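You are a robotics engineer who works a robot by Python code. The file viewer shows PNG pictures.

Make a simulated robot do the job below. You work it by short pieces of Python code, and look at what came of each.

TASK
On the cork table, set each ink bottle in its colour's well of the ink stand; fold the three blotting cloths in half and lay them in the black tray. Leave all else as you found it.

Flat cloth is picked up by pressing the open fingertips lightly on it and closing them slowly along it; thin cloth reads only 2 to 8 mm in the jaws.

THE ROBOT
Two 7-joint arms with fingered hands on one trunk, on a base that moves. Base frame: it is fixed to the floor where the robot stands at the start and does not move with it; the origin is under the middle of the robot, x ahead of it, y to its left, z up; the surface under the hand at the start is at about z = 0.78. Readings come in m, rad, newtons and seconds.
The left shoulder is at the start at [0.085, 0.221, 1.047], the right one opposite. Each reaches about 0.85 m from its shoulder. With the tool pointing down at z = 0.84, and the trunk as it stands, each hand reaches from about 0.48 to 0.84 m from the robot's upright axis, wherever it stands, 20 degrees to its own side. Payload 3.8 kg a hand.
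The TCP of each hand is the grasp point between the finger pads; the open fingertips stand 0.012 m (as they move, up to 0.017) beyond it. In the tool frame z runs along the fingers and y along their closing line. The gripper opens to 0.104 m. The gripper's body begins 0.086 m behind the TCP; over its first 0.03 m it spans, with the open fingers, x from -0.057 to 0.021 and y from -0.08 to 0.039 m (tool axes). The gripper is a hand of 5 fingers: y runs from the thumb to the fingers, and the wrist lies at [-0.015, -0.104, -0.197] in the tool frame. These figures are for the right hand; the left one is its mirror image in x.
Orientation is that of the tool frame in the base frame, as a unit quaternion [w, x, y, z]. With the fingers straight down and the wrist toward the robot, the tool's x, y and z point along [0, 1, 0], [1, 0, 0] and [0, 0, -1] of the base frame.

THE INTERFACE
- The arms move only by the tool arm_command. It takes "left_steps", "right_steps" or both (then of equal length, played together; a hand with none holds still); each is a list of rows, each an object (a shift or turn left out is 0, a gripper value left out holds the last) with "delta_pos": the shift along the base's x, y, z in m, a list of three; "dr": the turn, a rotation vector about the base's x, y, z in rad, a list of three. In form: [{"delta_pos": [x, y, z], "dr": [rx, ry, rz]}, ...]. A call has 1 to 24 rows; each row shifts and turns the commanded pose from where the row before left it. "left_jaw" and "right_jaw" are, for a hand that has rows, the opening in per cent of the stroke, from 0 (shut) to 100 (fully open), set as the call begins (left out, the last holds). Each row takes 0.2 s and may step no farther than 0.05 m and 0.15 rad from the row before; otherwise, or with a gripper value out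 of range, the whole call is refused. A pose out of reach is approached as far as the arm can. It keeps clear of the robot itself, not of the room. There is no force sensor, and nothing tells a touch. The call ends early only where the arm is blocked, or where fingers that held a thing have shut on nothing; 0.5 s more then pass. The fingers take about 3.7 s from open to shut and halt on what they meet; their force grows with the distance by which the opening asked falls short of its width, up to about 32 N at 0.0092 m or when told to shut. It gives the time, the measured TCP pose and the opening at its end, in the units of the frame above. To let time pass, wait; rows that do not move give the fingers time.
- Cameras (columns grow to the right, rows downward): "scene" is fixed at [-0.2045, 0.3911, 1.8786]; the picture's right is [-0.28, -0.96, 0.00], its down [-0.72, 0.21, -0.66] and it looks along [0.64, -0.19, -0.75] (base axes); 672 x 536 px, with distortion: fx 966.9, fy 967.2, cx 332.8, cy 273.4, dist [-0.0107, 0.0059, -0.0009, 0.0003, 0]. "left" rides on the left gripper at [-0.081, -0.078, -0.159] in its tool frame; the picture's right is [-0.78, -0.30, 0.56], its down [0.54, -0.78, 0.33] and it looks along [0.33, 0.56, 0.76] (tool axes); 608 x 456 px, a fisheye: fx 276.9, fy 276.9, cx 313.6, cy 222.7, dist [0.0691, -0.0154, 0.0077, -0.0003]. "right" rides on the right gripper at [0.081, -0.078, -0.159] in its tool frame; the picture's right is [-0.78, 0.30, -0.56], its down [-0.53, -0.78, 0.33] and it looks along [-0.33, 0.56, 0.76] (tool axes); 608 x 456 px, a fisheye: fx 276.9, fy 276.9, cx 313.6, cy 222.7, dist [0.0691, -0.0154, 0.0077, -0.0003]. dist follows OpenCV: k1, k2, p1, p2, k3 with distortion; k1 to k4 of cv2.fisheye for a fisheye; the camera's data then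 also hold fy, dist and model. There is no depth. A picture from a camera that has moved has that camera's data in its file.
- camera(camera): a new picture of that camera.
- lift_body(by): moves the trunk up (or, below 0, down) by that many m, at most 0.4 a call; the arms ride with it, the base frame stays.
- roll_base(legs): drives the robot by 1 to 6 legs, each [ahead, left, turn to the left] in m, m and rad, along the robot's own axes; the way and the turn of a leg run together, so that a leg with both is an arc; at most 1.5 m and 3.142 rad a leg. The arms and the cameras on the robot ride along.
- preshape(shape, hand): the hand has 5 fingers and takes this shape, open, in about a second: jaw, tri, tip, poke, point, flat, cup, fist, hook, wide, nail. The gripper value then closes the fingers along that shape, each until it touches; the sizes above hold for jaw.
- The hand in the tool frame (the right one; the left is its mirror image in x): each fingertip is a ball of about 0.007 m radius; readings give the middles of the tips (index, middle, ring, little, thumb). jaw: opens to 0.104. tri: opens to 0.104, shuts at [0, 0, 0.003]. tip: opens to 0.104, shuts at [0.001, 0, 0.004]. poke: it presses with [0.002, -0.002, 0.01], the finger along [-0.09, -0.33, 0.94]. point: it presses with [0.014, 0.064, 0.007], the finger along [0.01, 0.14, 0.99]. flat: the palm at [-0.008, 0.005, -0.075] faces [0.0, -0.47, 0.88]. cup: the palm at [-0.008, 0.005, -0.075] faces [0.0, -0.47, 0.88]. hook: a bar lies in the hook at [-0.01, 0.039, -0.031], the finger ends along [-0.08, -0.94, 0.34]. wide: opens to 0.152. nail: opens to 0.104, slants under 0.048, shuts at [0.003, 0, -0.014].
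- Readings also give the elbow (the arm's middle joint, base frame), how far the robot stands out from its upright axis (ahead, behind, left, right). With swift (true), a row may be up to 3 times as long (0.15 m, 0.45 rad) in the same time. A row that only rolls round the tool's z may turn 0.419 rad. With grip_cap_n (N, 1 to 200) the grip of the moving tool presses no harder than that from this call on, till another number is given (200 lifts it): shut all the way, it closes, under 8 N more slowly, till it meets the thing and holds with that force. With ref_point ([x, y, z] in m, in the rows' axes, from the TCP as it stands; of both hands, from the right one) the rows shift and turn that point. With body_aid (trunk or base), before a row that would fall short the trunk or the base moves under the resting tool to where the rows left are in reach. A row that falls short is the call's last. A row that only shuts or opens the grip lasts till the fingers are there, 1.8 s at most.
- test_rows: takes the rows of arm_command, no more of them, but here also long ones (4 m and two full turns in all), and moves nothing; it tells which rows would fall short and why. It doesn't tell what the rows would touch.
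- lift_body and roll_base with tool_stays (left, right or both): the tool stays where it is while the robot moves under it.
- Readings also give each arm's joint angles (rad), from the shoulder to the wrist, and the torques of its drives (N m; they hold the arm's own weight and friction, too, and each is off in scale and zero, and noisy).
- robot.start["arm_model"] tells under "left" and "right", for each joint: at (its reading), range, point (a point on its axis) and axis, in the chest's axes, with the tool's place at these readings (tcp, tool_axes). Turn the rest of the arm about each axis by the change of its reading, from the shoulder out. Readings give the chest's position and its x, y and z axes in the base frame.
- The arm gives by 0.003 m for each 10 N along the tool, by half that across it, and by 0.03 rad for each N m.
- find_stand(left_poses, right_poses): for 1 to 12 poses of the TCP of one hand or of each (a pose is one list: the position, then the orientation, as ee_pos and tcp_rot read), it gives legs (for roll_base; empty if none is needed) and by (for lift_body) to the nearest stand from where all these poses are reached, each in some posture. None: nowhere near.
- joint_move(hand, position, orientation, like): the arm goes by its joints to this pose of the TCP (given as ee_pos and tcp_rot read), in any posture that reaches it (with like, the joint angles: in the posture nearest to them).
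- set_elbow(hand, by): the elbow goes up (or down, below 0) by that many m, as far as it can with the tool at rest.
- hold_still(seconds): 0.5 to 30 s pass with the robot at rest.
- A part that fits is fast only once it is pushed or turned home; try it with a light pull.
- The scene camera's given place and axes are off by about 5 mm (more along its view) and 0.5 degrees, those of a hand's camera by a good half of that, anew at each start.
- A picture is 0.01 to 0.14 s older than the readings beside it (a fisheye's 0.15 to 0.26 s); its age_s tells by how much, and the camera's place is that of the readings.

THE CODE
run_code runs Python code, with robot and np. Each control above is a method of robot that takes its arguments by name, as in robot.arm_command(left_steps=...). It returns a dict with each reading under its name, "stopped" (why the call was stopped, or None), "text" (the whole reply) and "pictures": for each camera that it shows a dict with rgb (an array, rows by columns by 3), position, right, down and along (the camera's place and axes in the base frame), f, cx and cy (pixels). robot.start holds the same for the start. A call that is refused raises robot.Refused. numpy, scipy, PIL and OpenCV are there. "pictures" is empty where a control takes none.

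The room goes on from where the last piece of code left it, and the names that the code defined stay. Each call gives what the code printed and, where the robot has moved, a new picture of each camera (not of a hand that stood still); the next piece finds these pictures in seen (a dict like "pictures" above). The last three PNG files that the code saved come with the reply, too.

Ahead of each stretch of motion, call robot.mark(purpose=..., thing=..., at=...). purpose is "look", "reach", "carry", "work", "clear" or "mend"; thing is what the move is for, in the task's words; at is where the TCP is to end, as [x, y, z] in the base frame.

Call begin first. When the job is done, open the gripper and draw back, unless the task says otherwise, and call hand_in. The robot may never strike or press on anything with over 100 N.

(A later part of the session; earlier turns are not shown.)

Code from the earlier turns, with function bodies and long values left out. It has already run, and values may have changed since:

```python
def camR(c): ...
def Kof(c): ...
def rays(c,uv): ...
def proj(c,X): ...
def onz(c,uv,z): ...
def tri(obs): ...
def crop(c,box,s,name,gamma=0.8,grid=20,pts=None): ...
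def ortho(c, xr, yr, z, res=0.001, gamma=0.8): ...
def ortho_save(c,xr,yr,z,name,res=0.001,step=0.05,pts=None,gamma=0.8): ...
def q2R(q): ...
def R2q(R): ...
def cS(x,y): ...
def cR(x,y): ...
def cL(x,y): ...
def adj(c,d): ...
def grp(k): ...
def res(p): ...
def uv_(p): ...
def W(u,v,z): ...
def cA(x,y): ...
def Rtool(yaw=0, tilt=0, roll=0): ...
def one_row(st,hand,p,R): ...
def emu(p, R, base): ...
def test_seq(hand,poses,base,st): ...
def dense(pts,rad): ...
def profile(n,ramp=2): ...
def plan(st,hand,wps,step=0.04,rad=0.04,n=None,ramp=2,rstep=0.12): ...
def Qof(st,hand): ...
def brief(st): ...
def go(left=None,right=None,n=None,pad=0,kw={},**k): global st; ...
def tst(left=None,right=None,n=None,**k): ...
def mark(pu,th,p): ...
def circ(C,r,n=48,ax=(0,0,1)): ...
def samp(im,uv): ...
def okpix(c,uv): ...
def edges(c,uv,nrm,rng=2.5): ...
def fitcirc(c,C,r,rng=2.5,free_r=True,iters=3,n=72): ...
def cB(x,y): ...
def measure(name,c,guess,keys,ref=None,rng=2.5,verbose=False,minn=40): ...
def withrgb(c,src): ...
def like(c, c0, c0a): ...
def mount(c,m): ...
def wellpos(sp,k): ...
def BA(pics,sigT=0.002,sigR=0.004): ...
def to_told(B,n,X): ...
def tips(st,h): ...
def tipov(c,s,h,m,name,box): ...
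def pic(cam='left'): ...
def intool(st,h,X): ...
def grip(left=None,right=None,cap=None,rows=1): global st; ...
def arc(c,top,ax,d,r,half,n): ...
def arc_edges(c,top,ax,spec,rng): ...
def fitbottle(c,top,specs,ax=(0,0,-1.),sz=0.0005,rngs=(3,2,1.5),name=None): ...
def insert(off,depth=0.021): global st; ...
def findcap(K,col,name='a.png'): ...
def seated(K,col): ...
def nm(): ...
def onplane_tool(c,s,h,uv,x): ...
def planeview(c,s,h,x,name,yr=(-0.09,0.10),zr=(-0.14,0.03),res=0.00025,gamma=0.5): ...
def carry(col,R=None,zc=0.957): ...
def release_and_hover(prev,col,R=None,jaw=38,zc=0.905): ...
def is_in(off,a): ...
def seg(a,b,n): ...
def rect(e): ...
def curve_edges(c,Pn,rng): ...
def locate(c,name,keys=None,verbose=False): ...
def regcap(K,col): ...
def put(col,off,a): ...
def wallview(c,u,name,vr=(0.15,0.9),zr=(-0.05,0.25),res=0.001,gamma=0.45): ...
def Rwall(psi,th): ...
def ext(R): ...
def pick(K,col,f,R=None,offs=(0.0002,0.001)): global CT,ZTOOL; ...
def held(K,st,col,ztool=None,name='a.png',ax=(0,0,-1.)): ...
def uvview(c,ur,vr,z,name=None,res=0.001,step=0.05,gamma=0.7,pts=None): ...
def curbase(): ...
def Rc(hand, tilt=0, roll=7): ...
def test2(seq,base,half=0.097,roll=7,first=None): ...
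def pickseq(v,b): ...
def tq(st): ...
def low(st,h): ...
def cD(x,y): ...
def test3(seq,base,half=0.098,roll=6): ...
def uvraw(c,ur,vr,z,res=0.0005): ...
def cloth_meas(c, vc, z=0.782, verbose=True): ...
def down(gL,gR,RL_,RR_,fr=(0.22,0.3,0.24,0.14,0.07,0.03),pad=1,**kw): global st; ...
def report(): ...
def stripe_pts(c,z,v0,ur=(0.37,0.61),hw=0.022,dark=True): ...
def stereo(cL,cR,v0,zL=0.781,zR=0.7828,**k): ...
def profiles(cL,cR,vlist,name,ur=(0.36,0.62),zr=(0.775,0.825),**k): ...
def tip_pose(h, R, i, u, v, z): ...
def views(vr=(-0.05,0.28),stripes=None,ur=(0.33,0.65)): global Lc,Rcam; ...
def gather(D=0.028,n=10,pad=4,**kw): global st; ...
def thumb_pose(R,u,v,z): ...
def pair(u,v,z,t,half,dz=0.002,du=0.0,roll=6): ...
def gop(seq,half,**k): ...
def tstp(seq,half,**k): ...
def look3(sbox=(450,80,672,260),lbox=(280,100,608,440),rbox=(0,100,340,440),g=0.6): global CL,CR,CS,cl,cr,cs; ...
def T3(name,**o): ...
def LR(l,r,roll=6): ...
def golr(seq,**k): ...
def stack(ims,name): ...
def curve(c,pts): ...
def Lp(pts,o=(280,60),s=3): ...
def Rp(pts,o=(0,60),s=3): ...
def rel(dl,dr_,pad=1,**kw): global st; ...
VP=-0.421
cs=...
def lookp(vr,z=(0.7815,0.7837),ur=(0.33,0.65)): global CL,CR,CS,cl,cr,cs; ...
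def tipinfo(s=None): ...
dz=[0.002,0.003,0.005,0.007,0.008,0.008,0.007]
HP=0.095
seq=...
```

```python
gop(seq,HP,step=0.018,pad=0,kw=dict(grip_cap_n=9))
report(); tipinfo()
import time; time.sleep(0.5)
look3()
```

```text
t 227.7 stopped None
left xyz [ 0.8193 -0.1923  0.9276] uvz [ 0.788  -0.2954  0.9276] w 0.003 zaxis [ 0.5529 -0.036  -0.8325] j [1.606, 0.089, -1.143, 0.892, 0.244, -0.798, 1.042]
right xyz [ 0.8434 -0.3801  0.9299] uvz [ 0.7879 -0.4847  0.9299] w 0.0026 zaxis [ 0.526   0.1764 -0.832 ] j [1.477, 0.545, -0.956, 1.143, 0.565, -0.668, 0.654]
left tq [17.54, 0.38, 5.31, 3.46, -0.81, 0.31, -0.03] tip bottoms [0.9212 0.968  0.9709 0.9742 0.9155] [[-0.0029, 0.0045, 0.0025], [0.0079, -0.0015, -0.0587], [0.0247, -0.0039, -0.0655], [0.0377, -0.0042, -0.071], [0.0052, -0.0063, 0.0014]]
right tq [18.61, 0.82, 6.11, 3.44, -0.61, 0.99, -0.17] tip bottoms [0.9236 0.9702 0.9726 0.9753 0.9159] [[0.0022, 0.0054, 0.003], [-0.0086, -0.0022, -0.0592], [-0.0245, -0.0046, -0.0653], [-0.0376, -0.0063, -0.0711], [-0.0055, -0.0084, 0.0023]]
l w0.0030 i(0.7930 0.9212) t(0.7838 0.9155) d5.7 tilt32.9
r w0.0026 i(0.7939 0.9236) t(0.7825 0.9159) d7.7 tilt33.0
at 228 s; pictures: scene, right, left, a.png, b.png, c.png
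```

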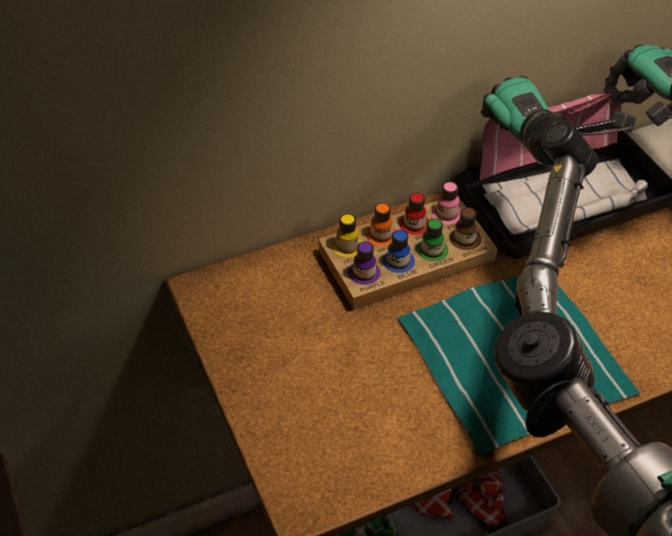

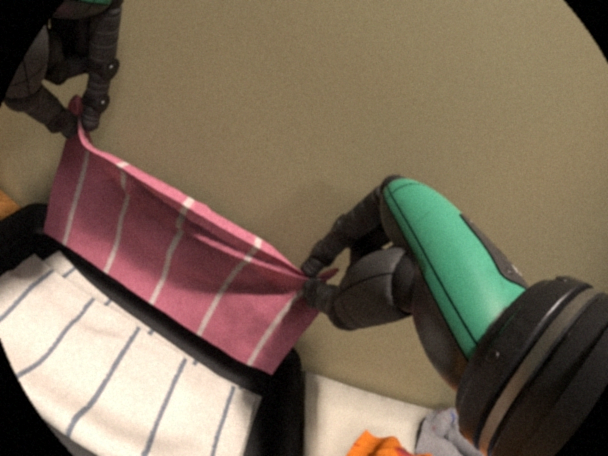

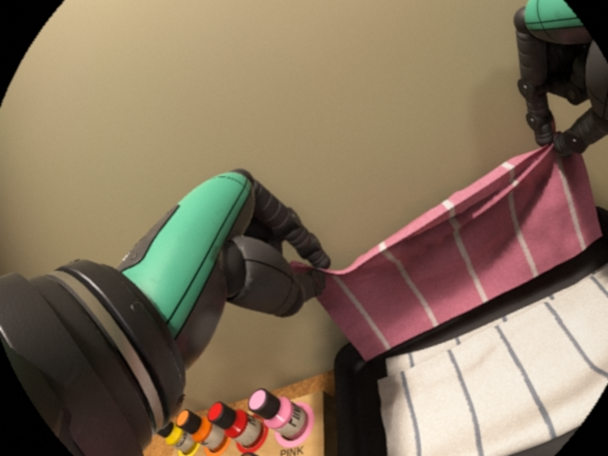

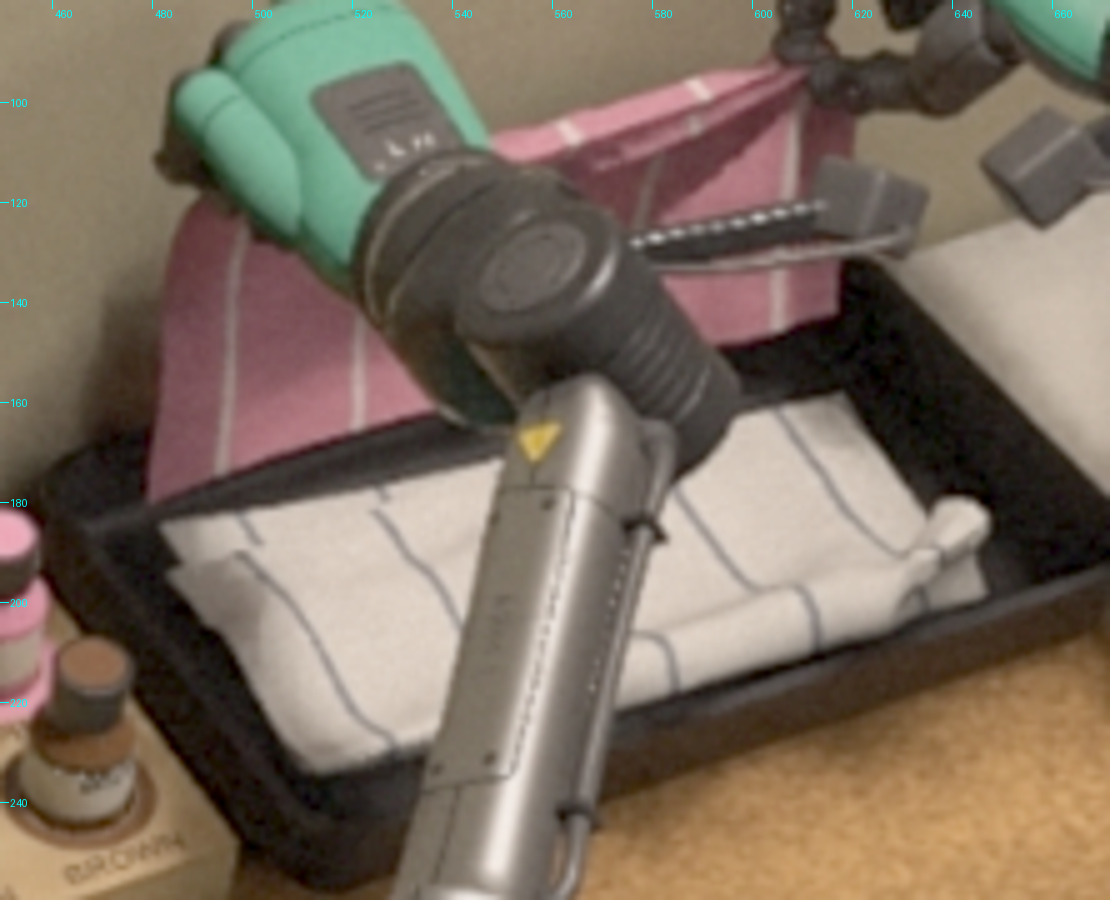

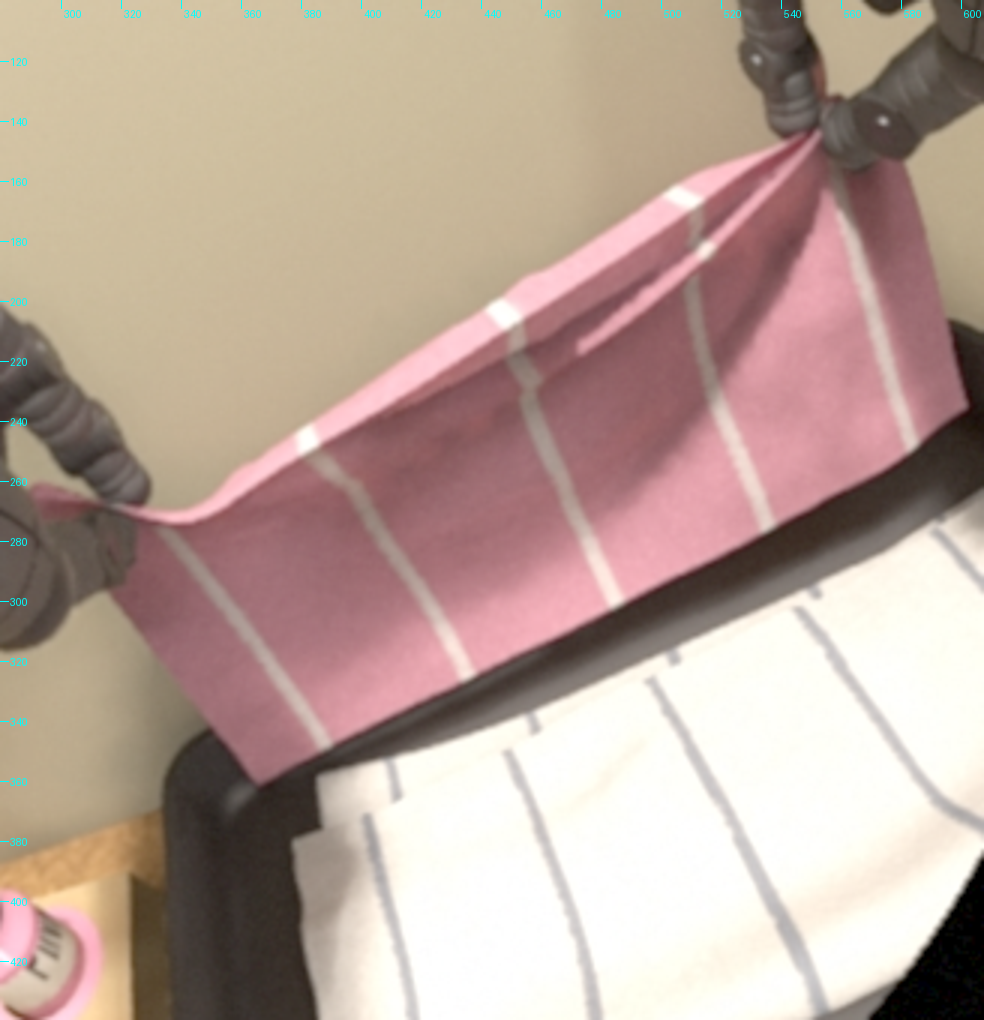

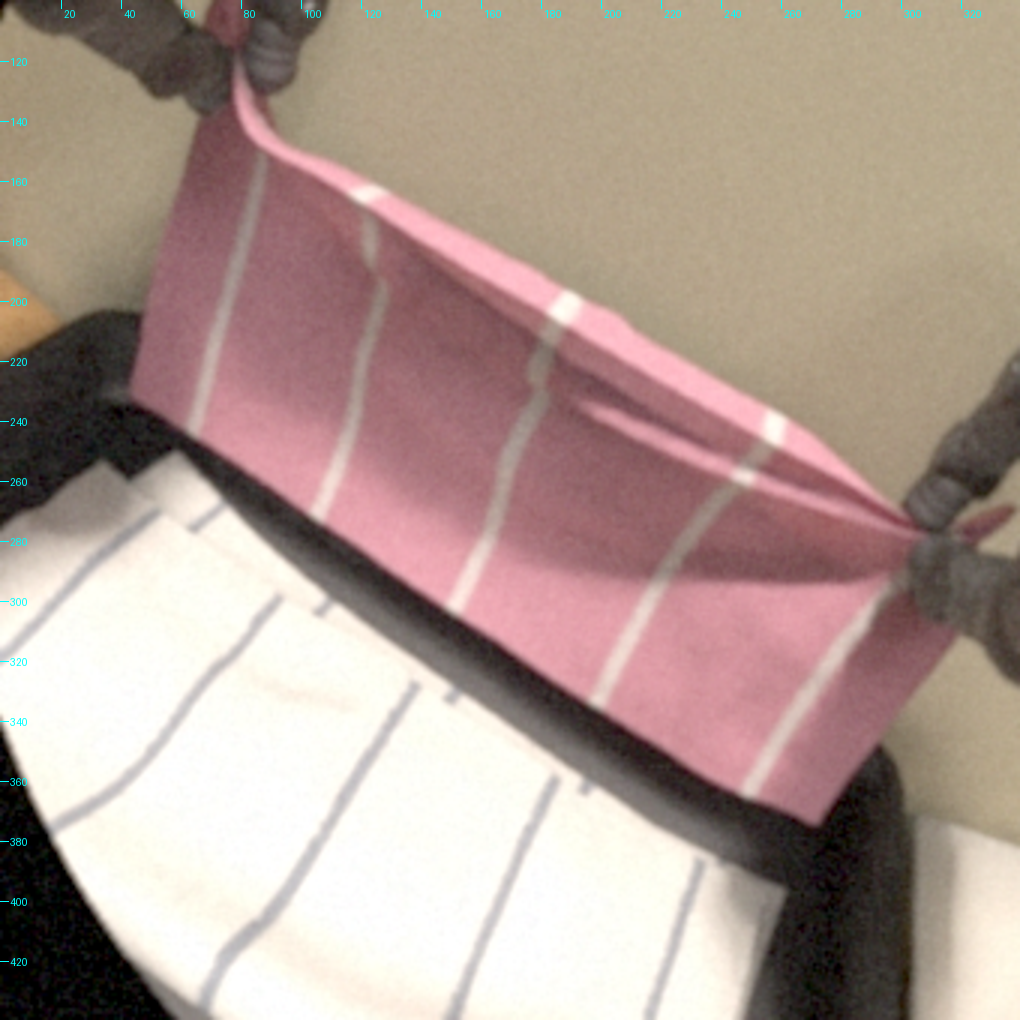

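```python
def Lq(x,y,o=(280,100),s=3): return (o[0]+x/s,o[1]+y/s)
def Rq(x,y,o=(0,100),s=3): return (o[0]+x/s,o[1]+y/s)
def Sq(x,y,o=(450,80),s=5): return (o[0]+x/s,o[1]+y/s)
T3('nl',l=Lq(258,785),r=Rq(130,395),s=Sq(146,503))
T3('s1',l=Lq(327,747),r=Rq(195,433),s=Sq(222,473))
T3('s2',l=Lq(470,679),r=Rq(318,520),s=Sq(357,430))
T3('s3',l=Lq(618,607),r=Rq(455,612))
T3('s4',l=Lq(768,528),r=Rq(598,710))
T3('s5',l=Lq(912,448),r=Rq(750,797),s=Sq(778,332))
T3('nr',l=Lq(968,407),r=Rq(820,825),s=Sq(838,312))
T3('top s2',l=Lq(308,437),r=Rq(368,193))
T3('top s3',l=Lq(503,311),r=Rq(567,303),s=Sq(570,131))
T3('top s4',l=Lq(684,196),r=Rq(774,425),s=Sq(699,89))
crop(cs,(465,110,525,195),12,'a.png',gamma=0.6,grid=10)
```

```text
nl [[ 0.7974 -0.266   0.8048]] [0.006  0.0068 0.0014]
s1 [[ 0.7977 -0.2936  0.8082]] [0.0054 0.0069 0.0018]
s2 [[ 0.7962 -0.3436  0.8097]] [0.0051 0.0063 0.0017]
s3 [[ 0.7852 -0.3936  0.8215]] [0.0051 0.0051]
s4 [[ 0.78  -0.442  0.821]] [0.0039 0.0039]
s5 [[ 0.779  -0.4953  0.8124]] [0.0035 0.0049 0.0017]
nr [[ 0.7778 -0.5185  0.8137]] [0.0039 0.005  0.0015]
top s2 [[ 0.7754 -0.3441  0.9314]] [0.005 0.005]
top s3 [[ 0.7805 -0.3912  0.9297]] [0.0043 0.006  0.0023]
top s4 [[ 0.7821 -0.4403  0.9291]] [0.0041 0.0055 0.0023]
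at 228 s; pictures: a.png
```

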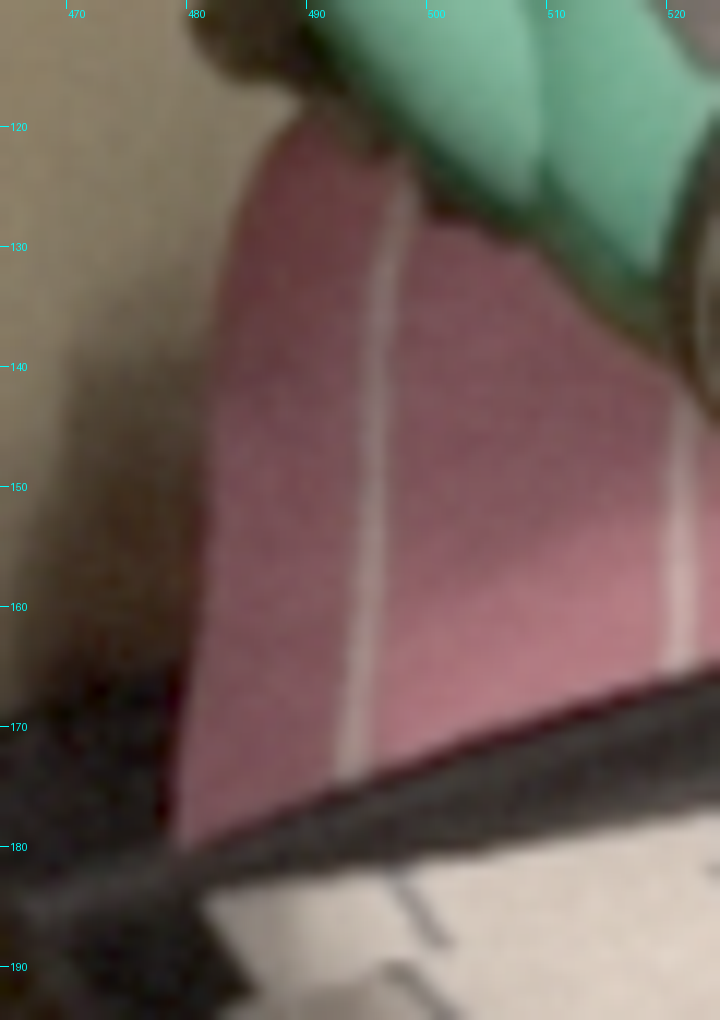

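```python
vl,vr=-0.296,-0.485
seq=[((0.783,vl,0.908,33),(0.789,vr,0.908,33)),
     ((0.772,vl,0.897,32),(0.778,vr,0.898,32)),
     ((0.746,vl,0.877,29),(0.749,vr,0.879,29))]
golr(seq,step=0.008,pad=2)
report()
look3(sbox=(450,90,672,270))
```

```text
t 231.2 stopped None
left xyz [ 0.7779 -0.1983  0.8782] uvz [ 0.7462 -0.2961  0.8782] w 0.003 zaxis [ 0.4909 -0.0385 -0.8704] j [1.504, 0.188, -1.178, 1.124, 0.223, -0.93, 1.124]
right xyz [ 0.8051 -0.3854  0.8789] uvz [ 0.7493 -0.4851  0.8789] w 0.0026 zaxis [ 0.4652  0.1609 -0.8705] j [1.363, 0.642, -0.972, 1.328, 0.511, -0.737, 0.77]
left tq [16.61, -0.1, 6.38, 3.42, -0.8, 0.24, -0.04] tip bottoms [0.8715 0.9209 0.9241 0.9276 0.8665] [[-0.0029, 0.0045, 0.0025], [0.0079, -0.0015, -0.0587], [0.0247, -0.0039, -0.0655], [0.0377, -0.0042, -0.071], [0.0052, -0.0063, 0.0014]]
right tq [18.07, 0.47, 7.11, 3.43, -0.67, 0.87, -0.2] tip bottoms [0.8721 0.9216 0.9243 0.9274 0.8653] [[0.0022, 0.0054, 0.003], [-0.0086, -0.0022, -0.0592], [-0.0245, -0.0046, -0.0653], [-0.0376, -0.0063, -0.0711], [-0.0055, -0.0084, 0.0023]]
at 231 s; pictures: scene, right, left, a.png, b.png, c.png
```

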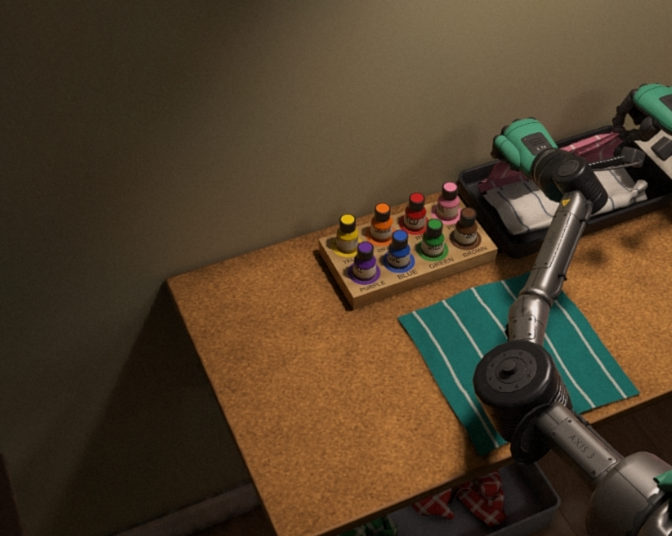

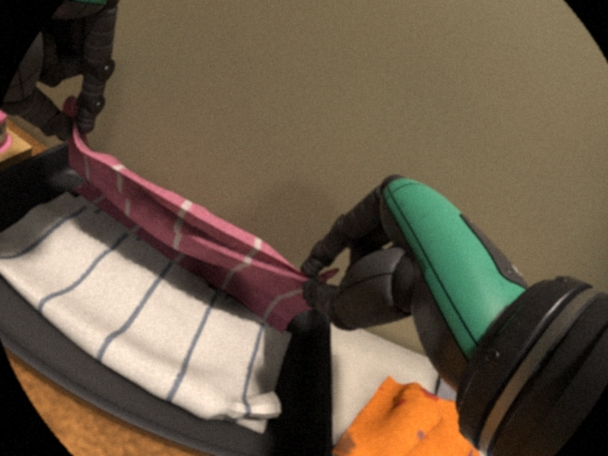

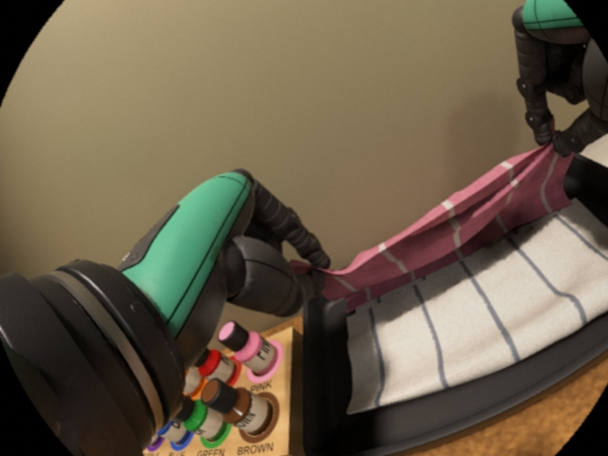

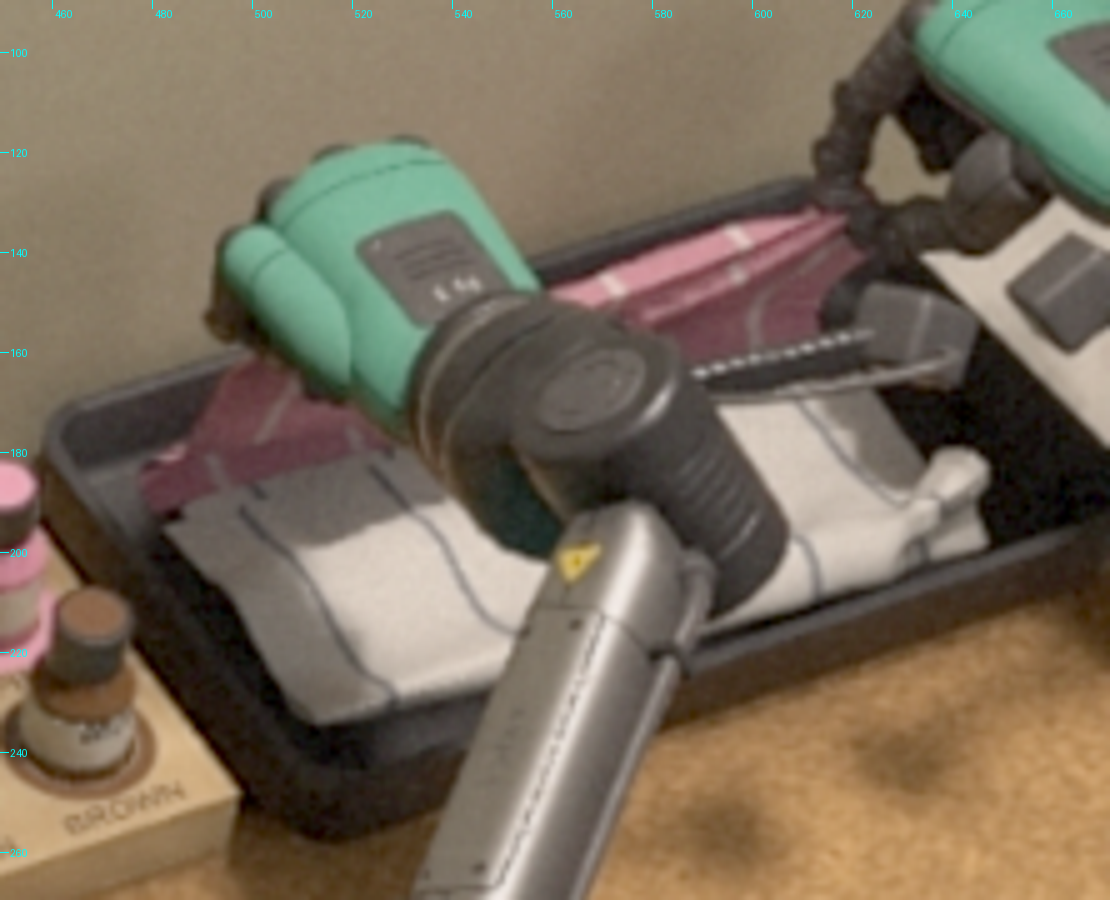

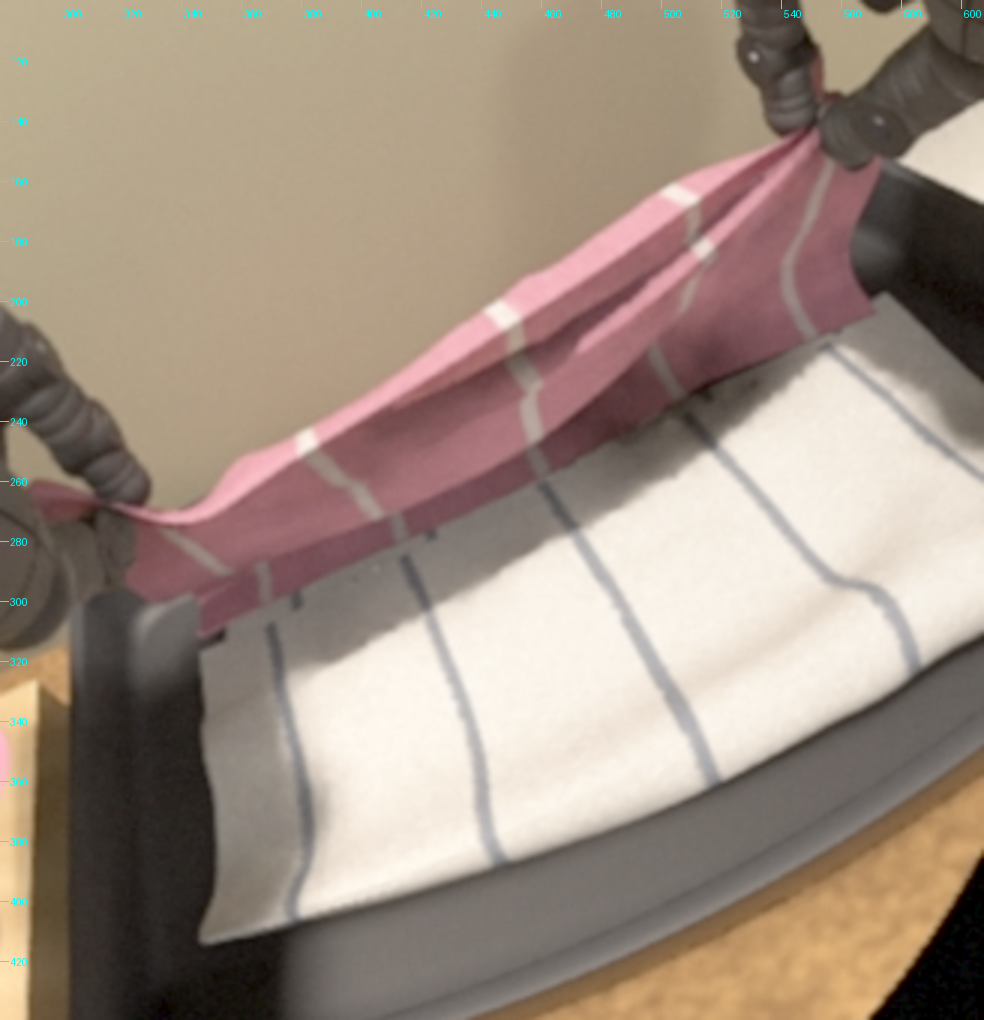

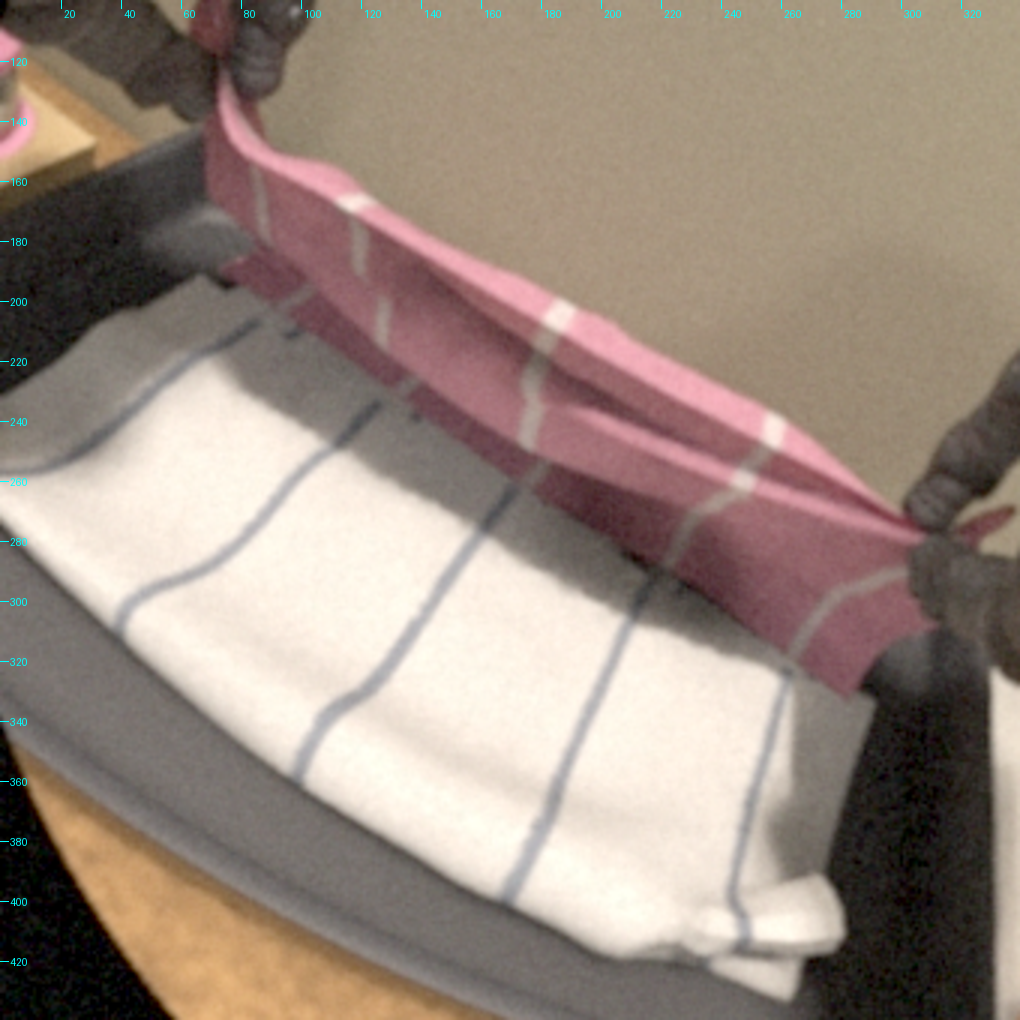

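```python
golr([((0.711,vl,0.881,26),(0.700,vr,0.882,26))],step=0.009,pad=2)
report()
look3(sbox=(450,90,672,270),lbox=(280,60,608,400),rbox=(0,60,340,400))
```

```text
t 233.3 stopped None
left xyz [ 0.743  -0.2028  0.881 ] uvz [ 0.711  -0.2961  0.881 ] w 0.003 zaxis [ 0.4488 -0.0481 -0.8924] j [1.475, 0.258, -1.159, 1.311, 0.262, -1.058, 1.117]
right xyz [ 0.7555 -0.3916  0.8818] uvz [ 0.6993 -0.4849  0.8818] w 0.0026 zaxis [ 0.4218  0.1661 -0.8913] j [1.297, 0.768, -0.937, 1.573, 0.541, -0.859, 0.824]
left tq [16.45, -1.13, 6.79, 3.03, -0.77, 0.33, -0.04] tip bottoms [0.874  0.925  0.9284 0.9319 0.8695] [[-0.0029, 0.0045, 0.0025], [0.0079, -0.0015, -0.0587], [0.0247, -0.0039, -0.0655], [0.0377, -0.0042, -0.071], [0.0052, -0.0063, 0.0014]]
right tq [16.57, 1.23, 7.52, 2.69, -0.57, 0.84, -0.27] tip bottoms [0.8747 0.9257 0.9285 0.9316 0.8685] [[0.0022, 0.0054, 0.003], [-0.0086, -0.0022, -0.0592], [-0.0245, -0.0046, -0.0653], [-0.0376, -0.0063, -0.0711], [-0.0055, -0.0084, 0.0023]]
at 233 s; pictures: scene, right, left, a.png, b.png, c.png
```

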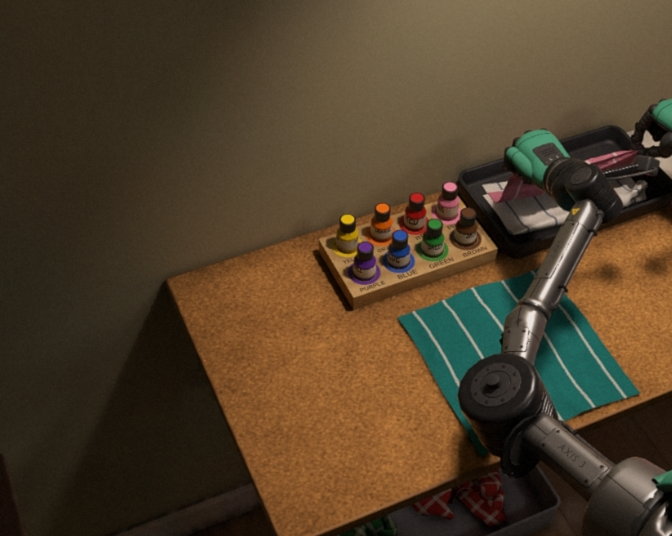

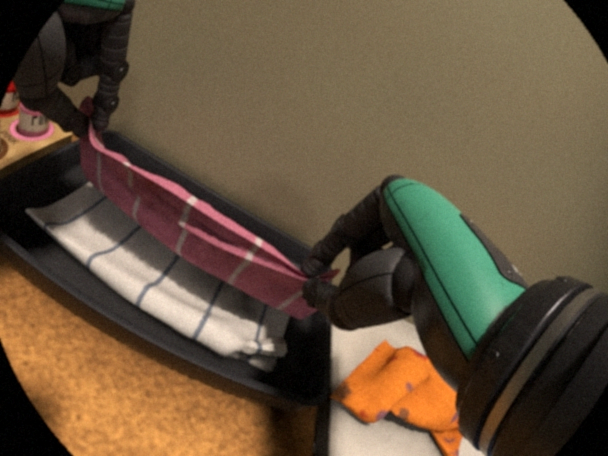

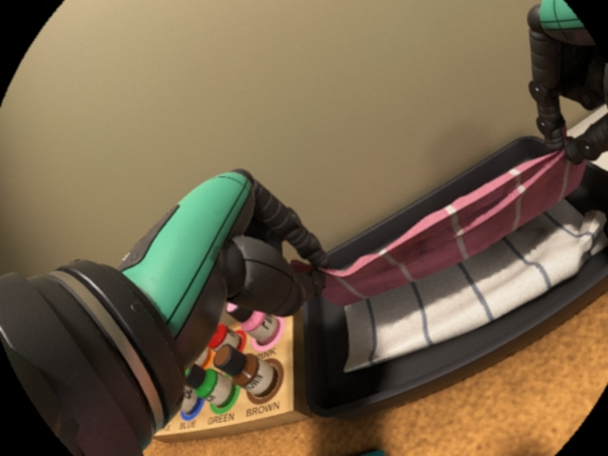

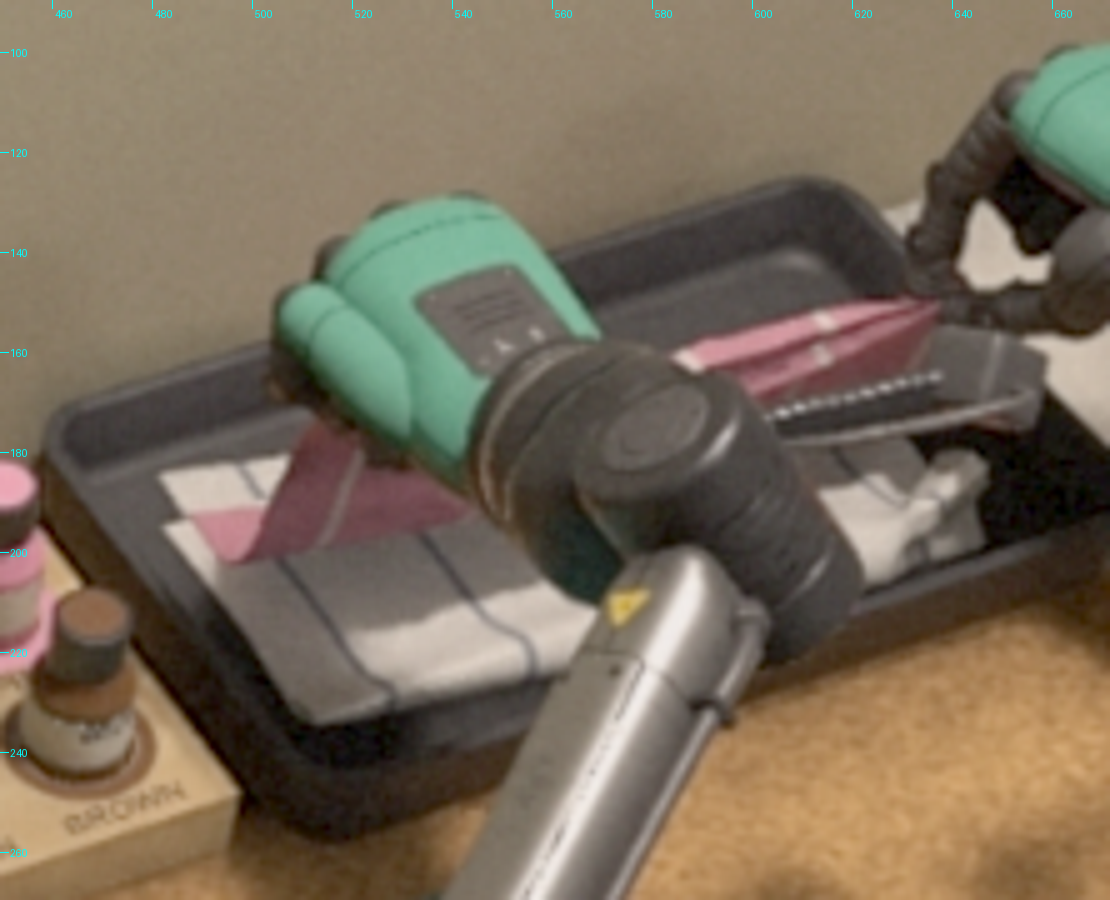

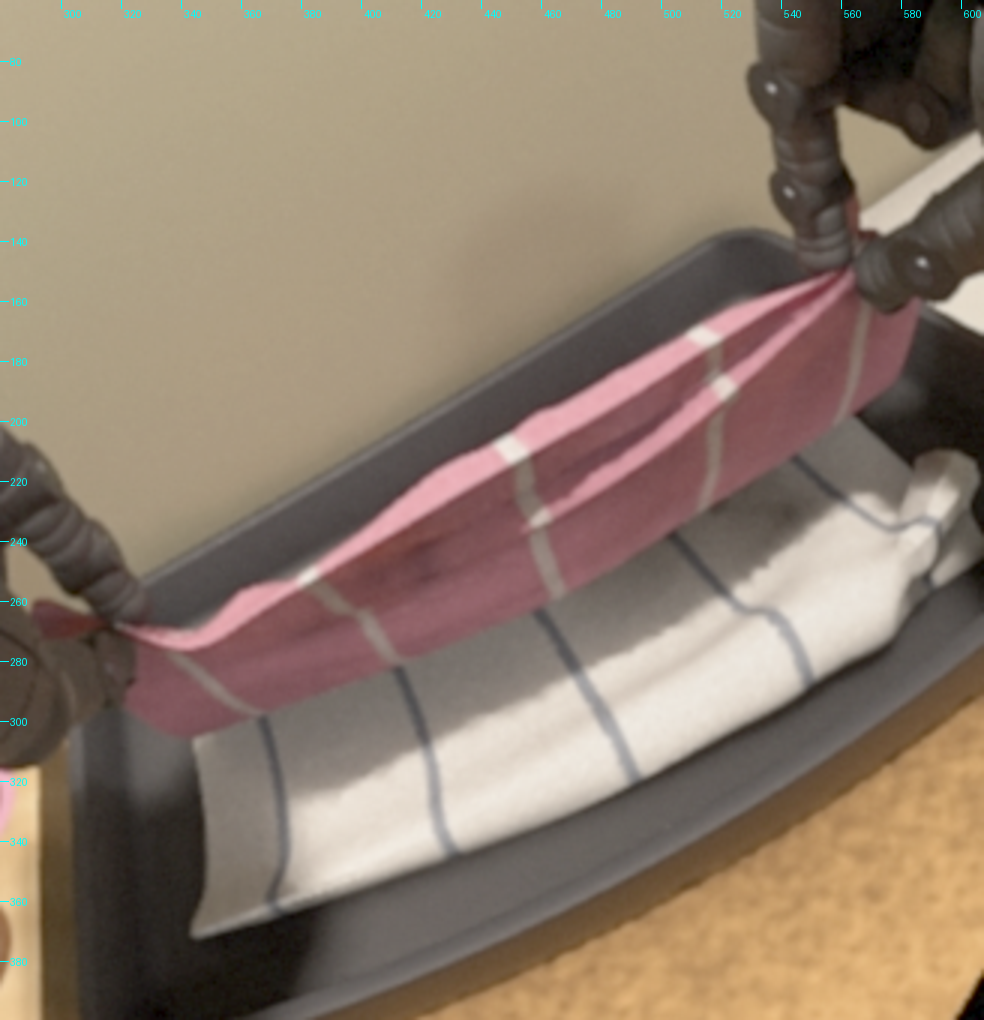

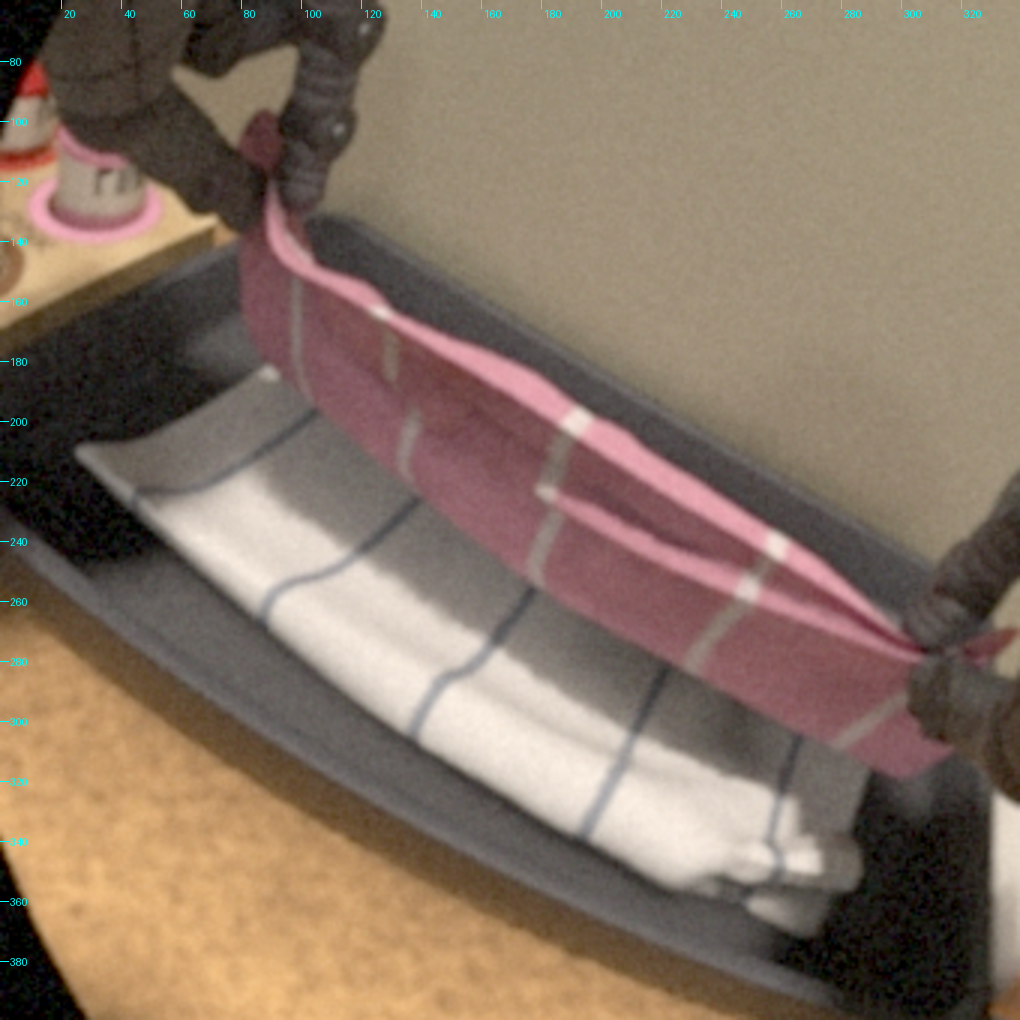

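```python
golr([((0.694,vl,0.858,23),(0.685,vr,0.86,23)),((0.677,vl,0.832,19),(0.671,vr,0.837,19))],step=0.009,pad=2)
report()
look3(sbox=(450,100,672,280),lbox=(280,60,608,400),rbox=(0,60,340,400))
```

```text
t 235.6 stopped None
left xyz [ 0.7087 -0.2065  0.832 ] uvz [ 0.6765 -0.2953  0.832 ] w 0.003 zaxis [ 0.3329 -0.0648 -0.9407] j [1.415, 0.293, -1.18, 1.386, 0.333, -1.126, 1.127]
right xyz [ 0.7283 -0.395   0.8361] uvz [ 0.6719 -0.4848  0.8361] w 0.0026 zaxis [ 0.3067  0.1415 -0.9412] j [1.251, 0.791, -0.955, 1.609, 0.6, -0.929, 0.81]
left tq [16.1, -0.66, 6.95, 3.14, -0.77, 0.28, -0.05] tip bottoms [0.8244 0.8789 0.8828 0.8866 0.8211] [[-0.0029, 0.0045, 0.0025], [0.0079, -0.0015, -0.0587], [0.0247, -0.0039, -0.0655], [0.0377, -0.0042, -0.071], [0.0052, -0.0063, 0.0014]]
right tq [16.69, 0.74, 7.52, 3.17, -0.68, 0.79, -0.18] tip bottoms [0.8282 0.8833 0.8867 0.8904 0.8237] [[0.0022, 0.0054, 0.003], [-0.0086, -0.0022, -0.0592], [-0.0245, -0.0046, -0.0653], [-0.0376, -0.0063, -0.0711], [-0.0055, -0.0084, 0.0023]]
at 236 s; pictures: scene, right, left, a.png, b.png, c.png
```

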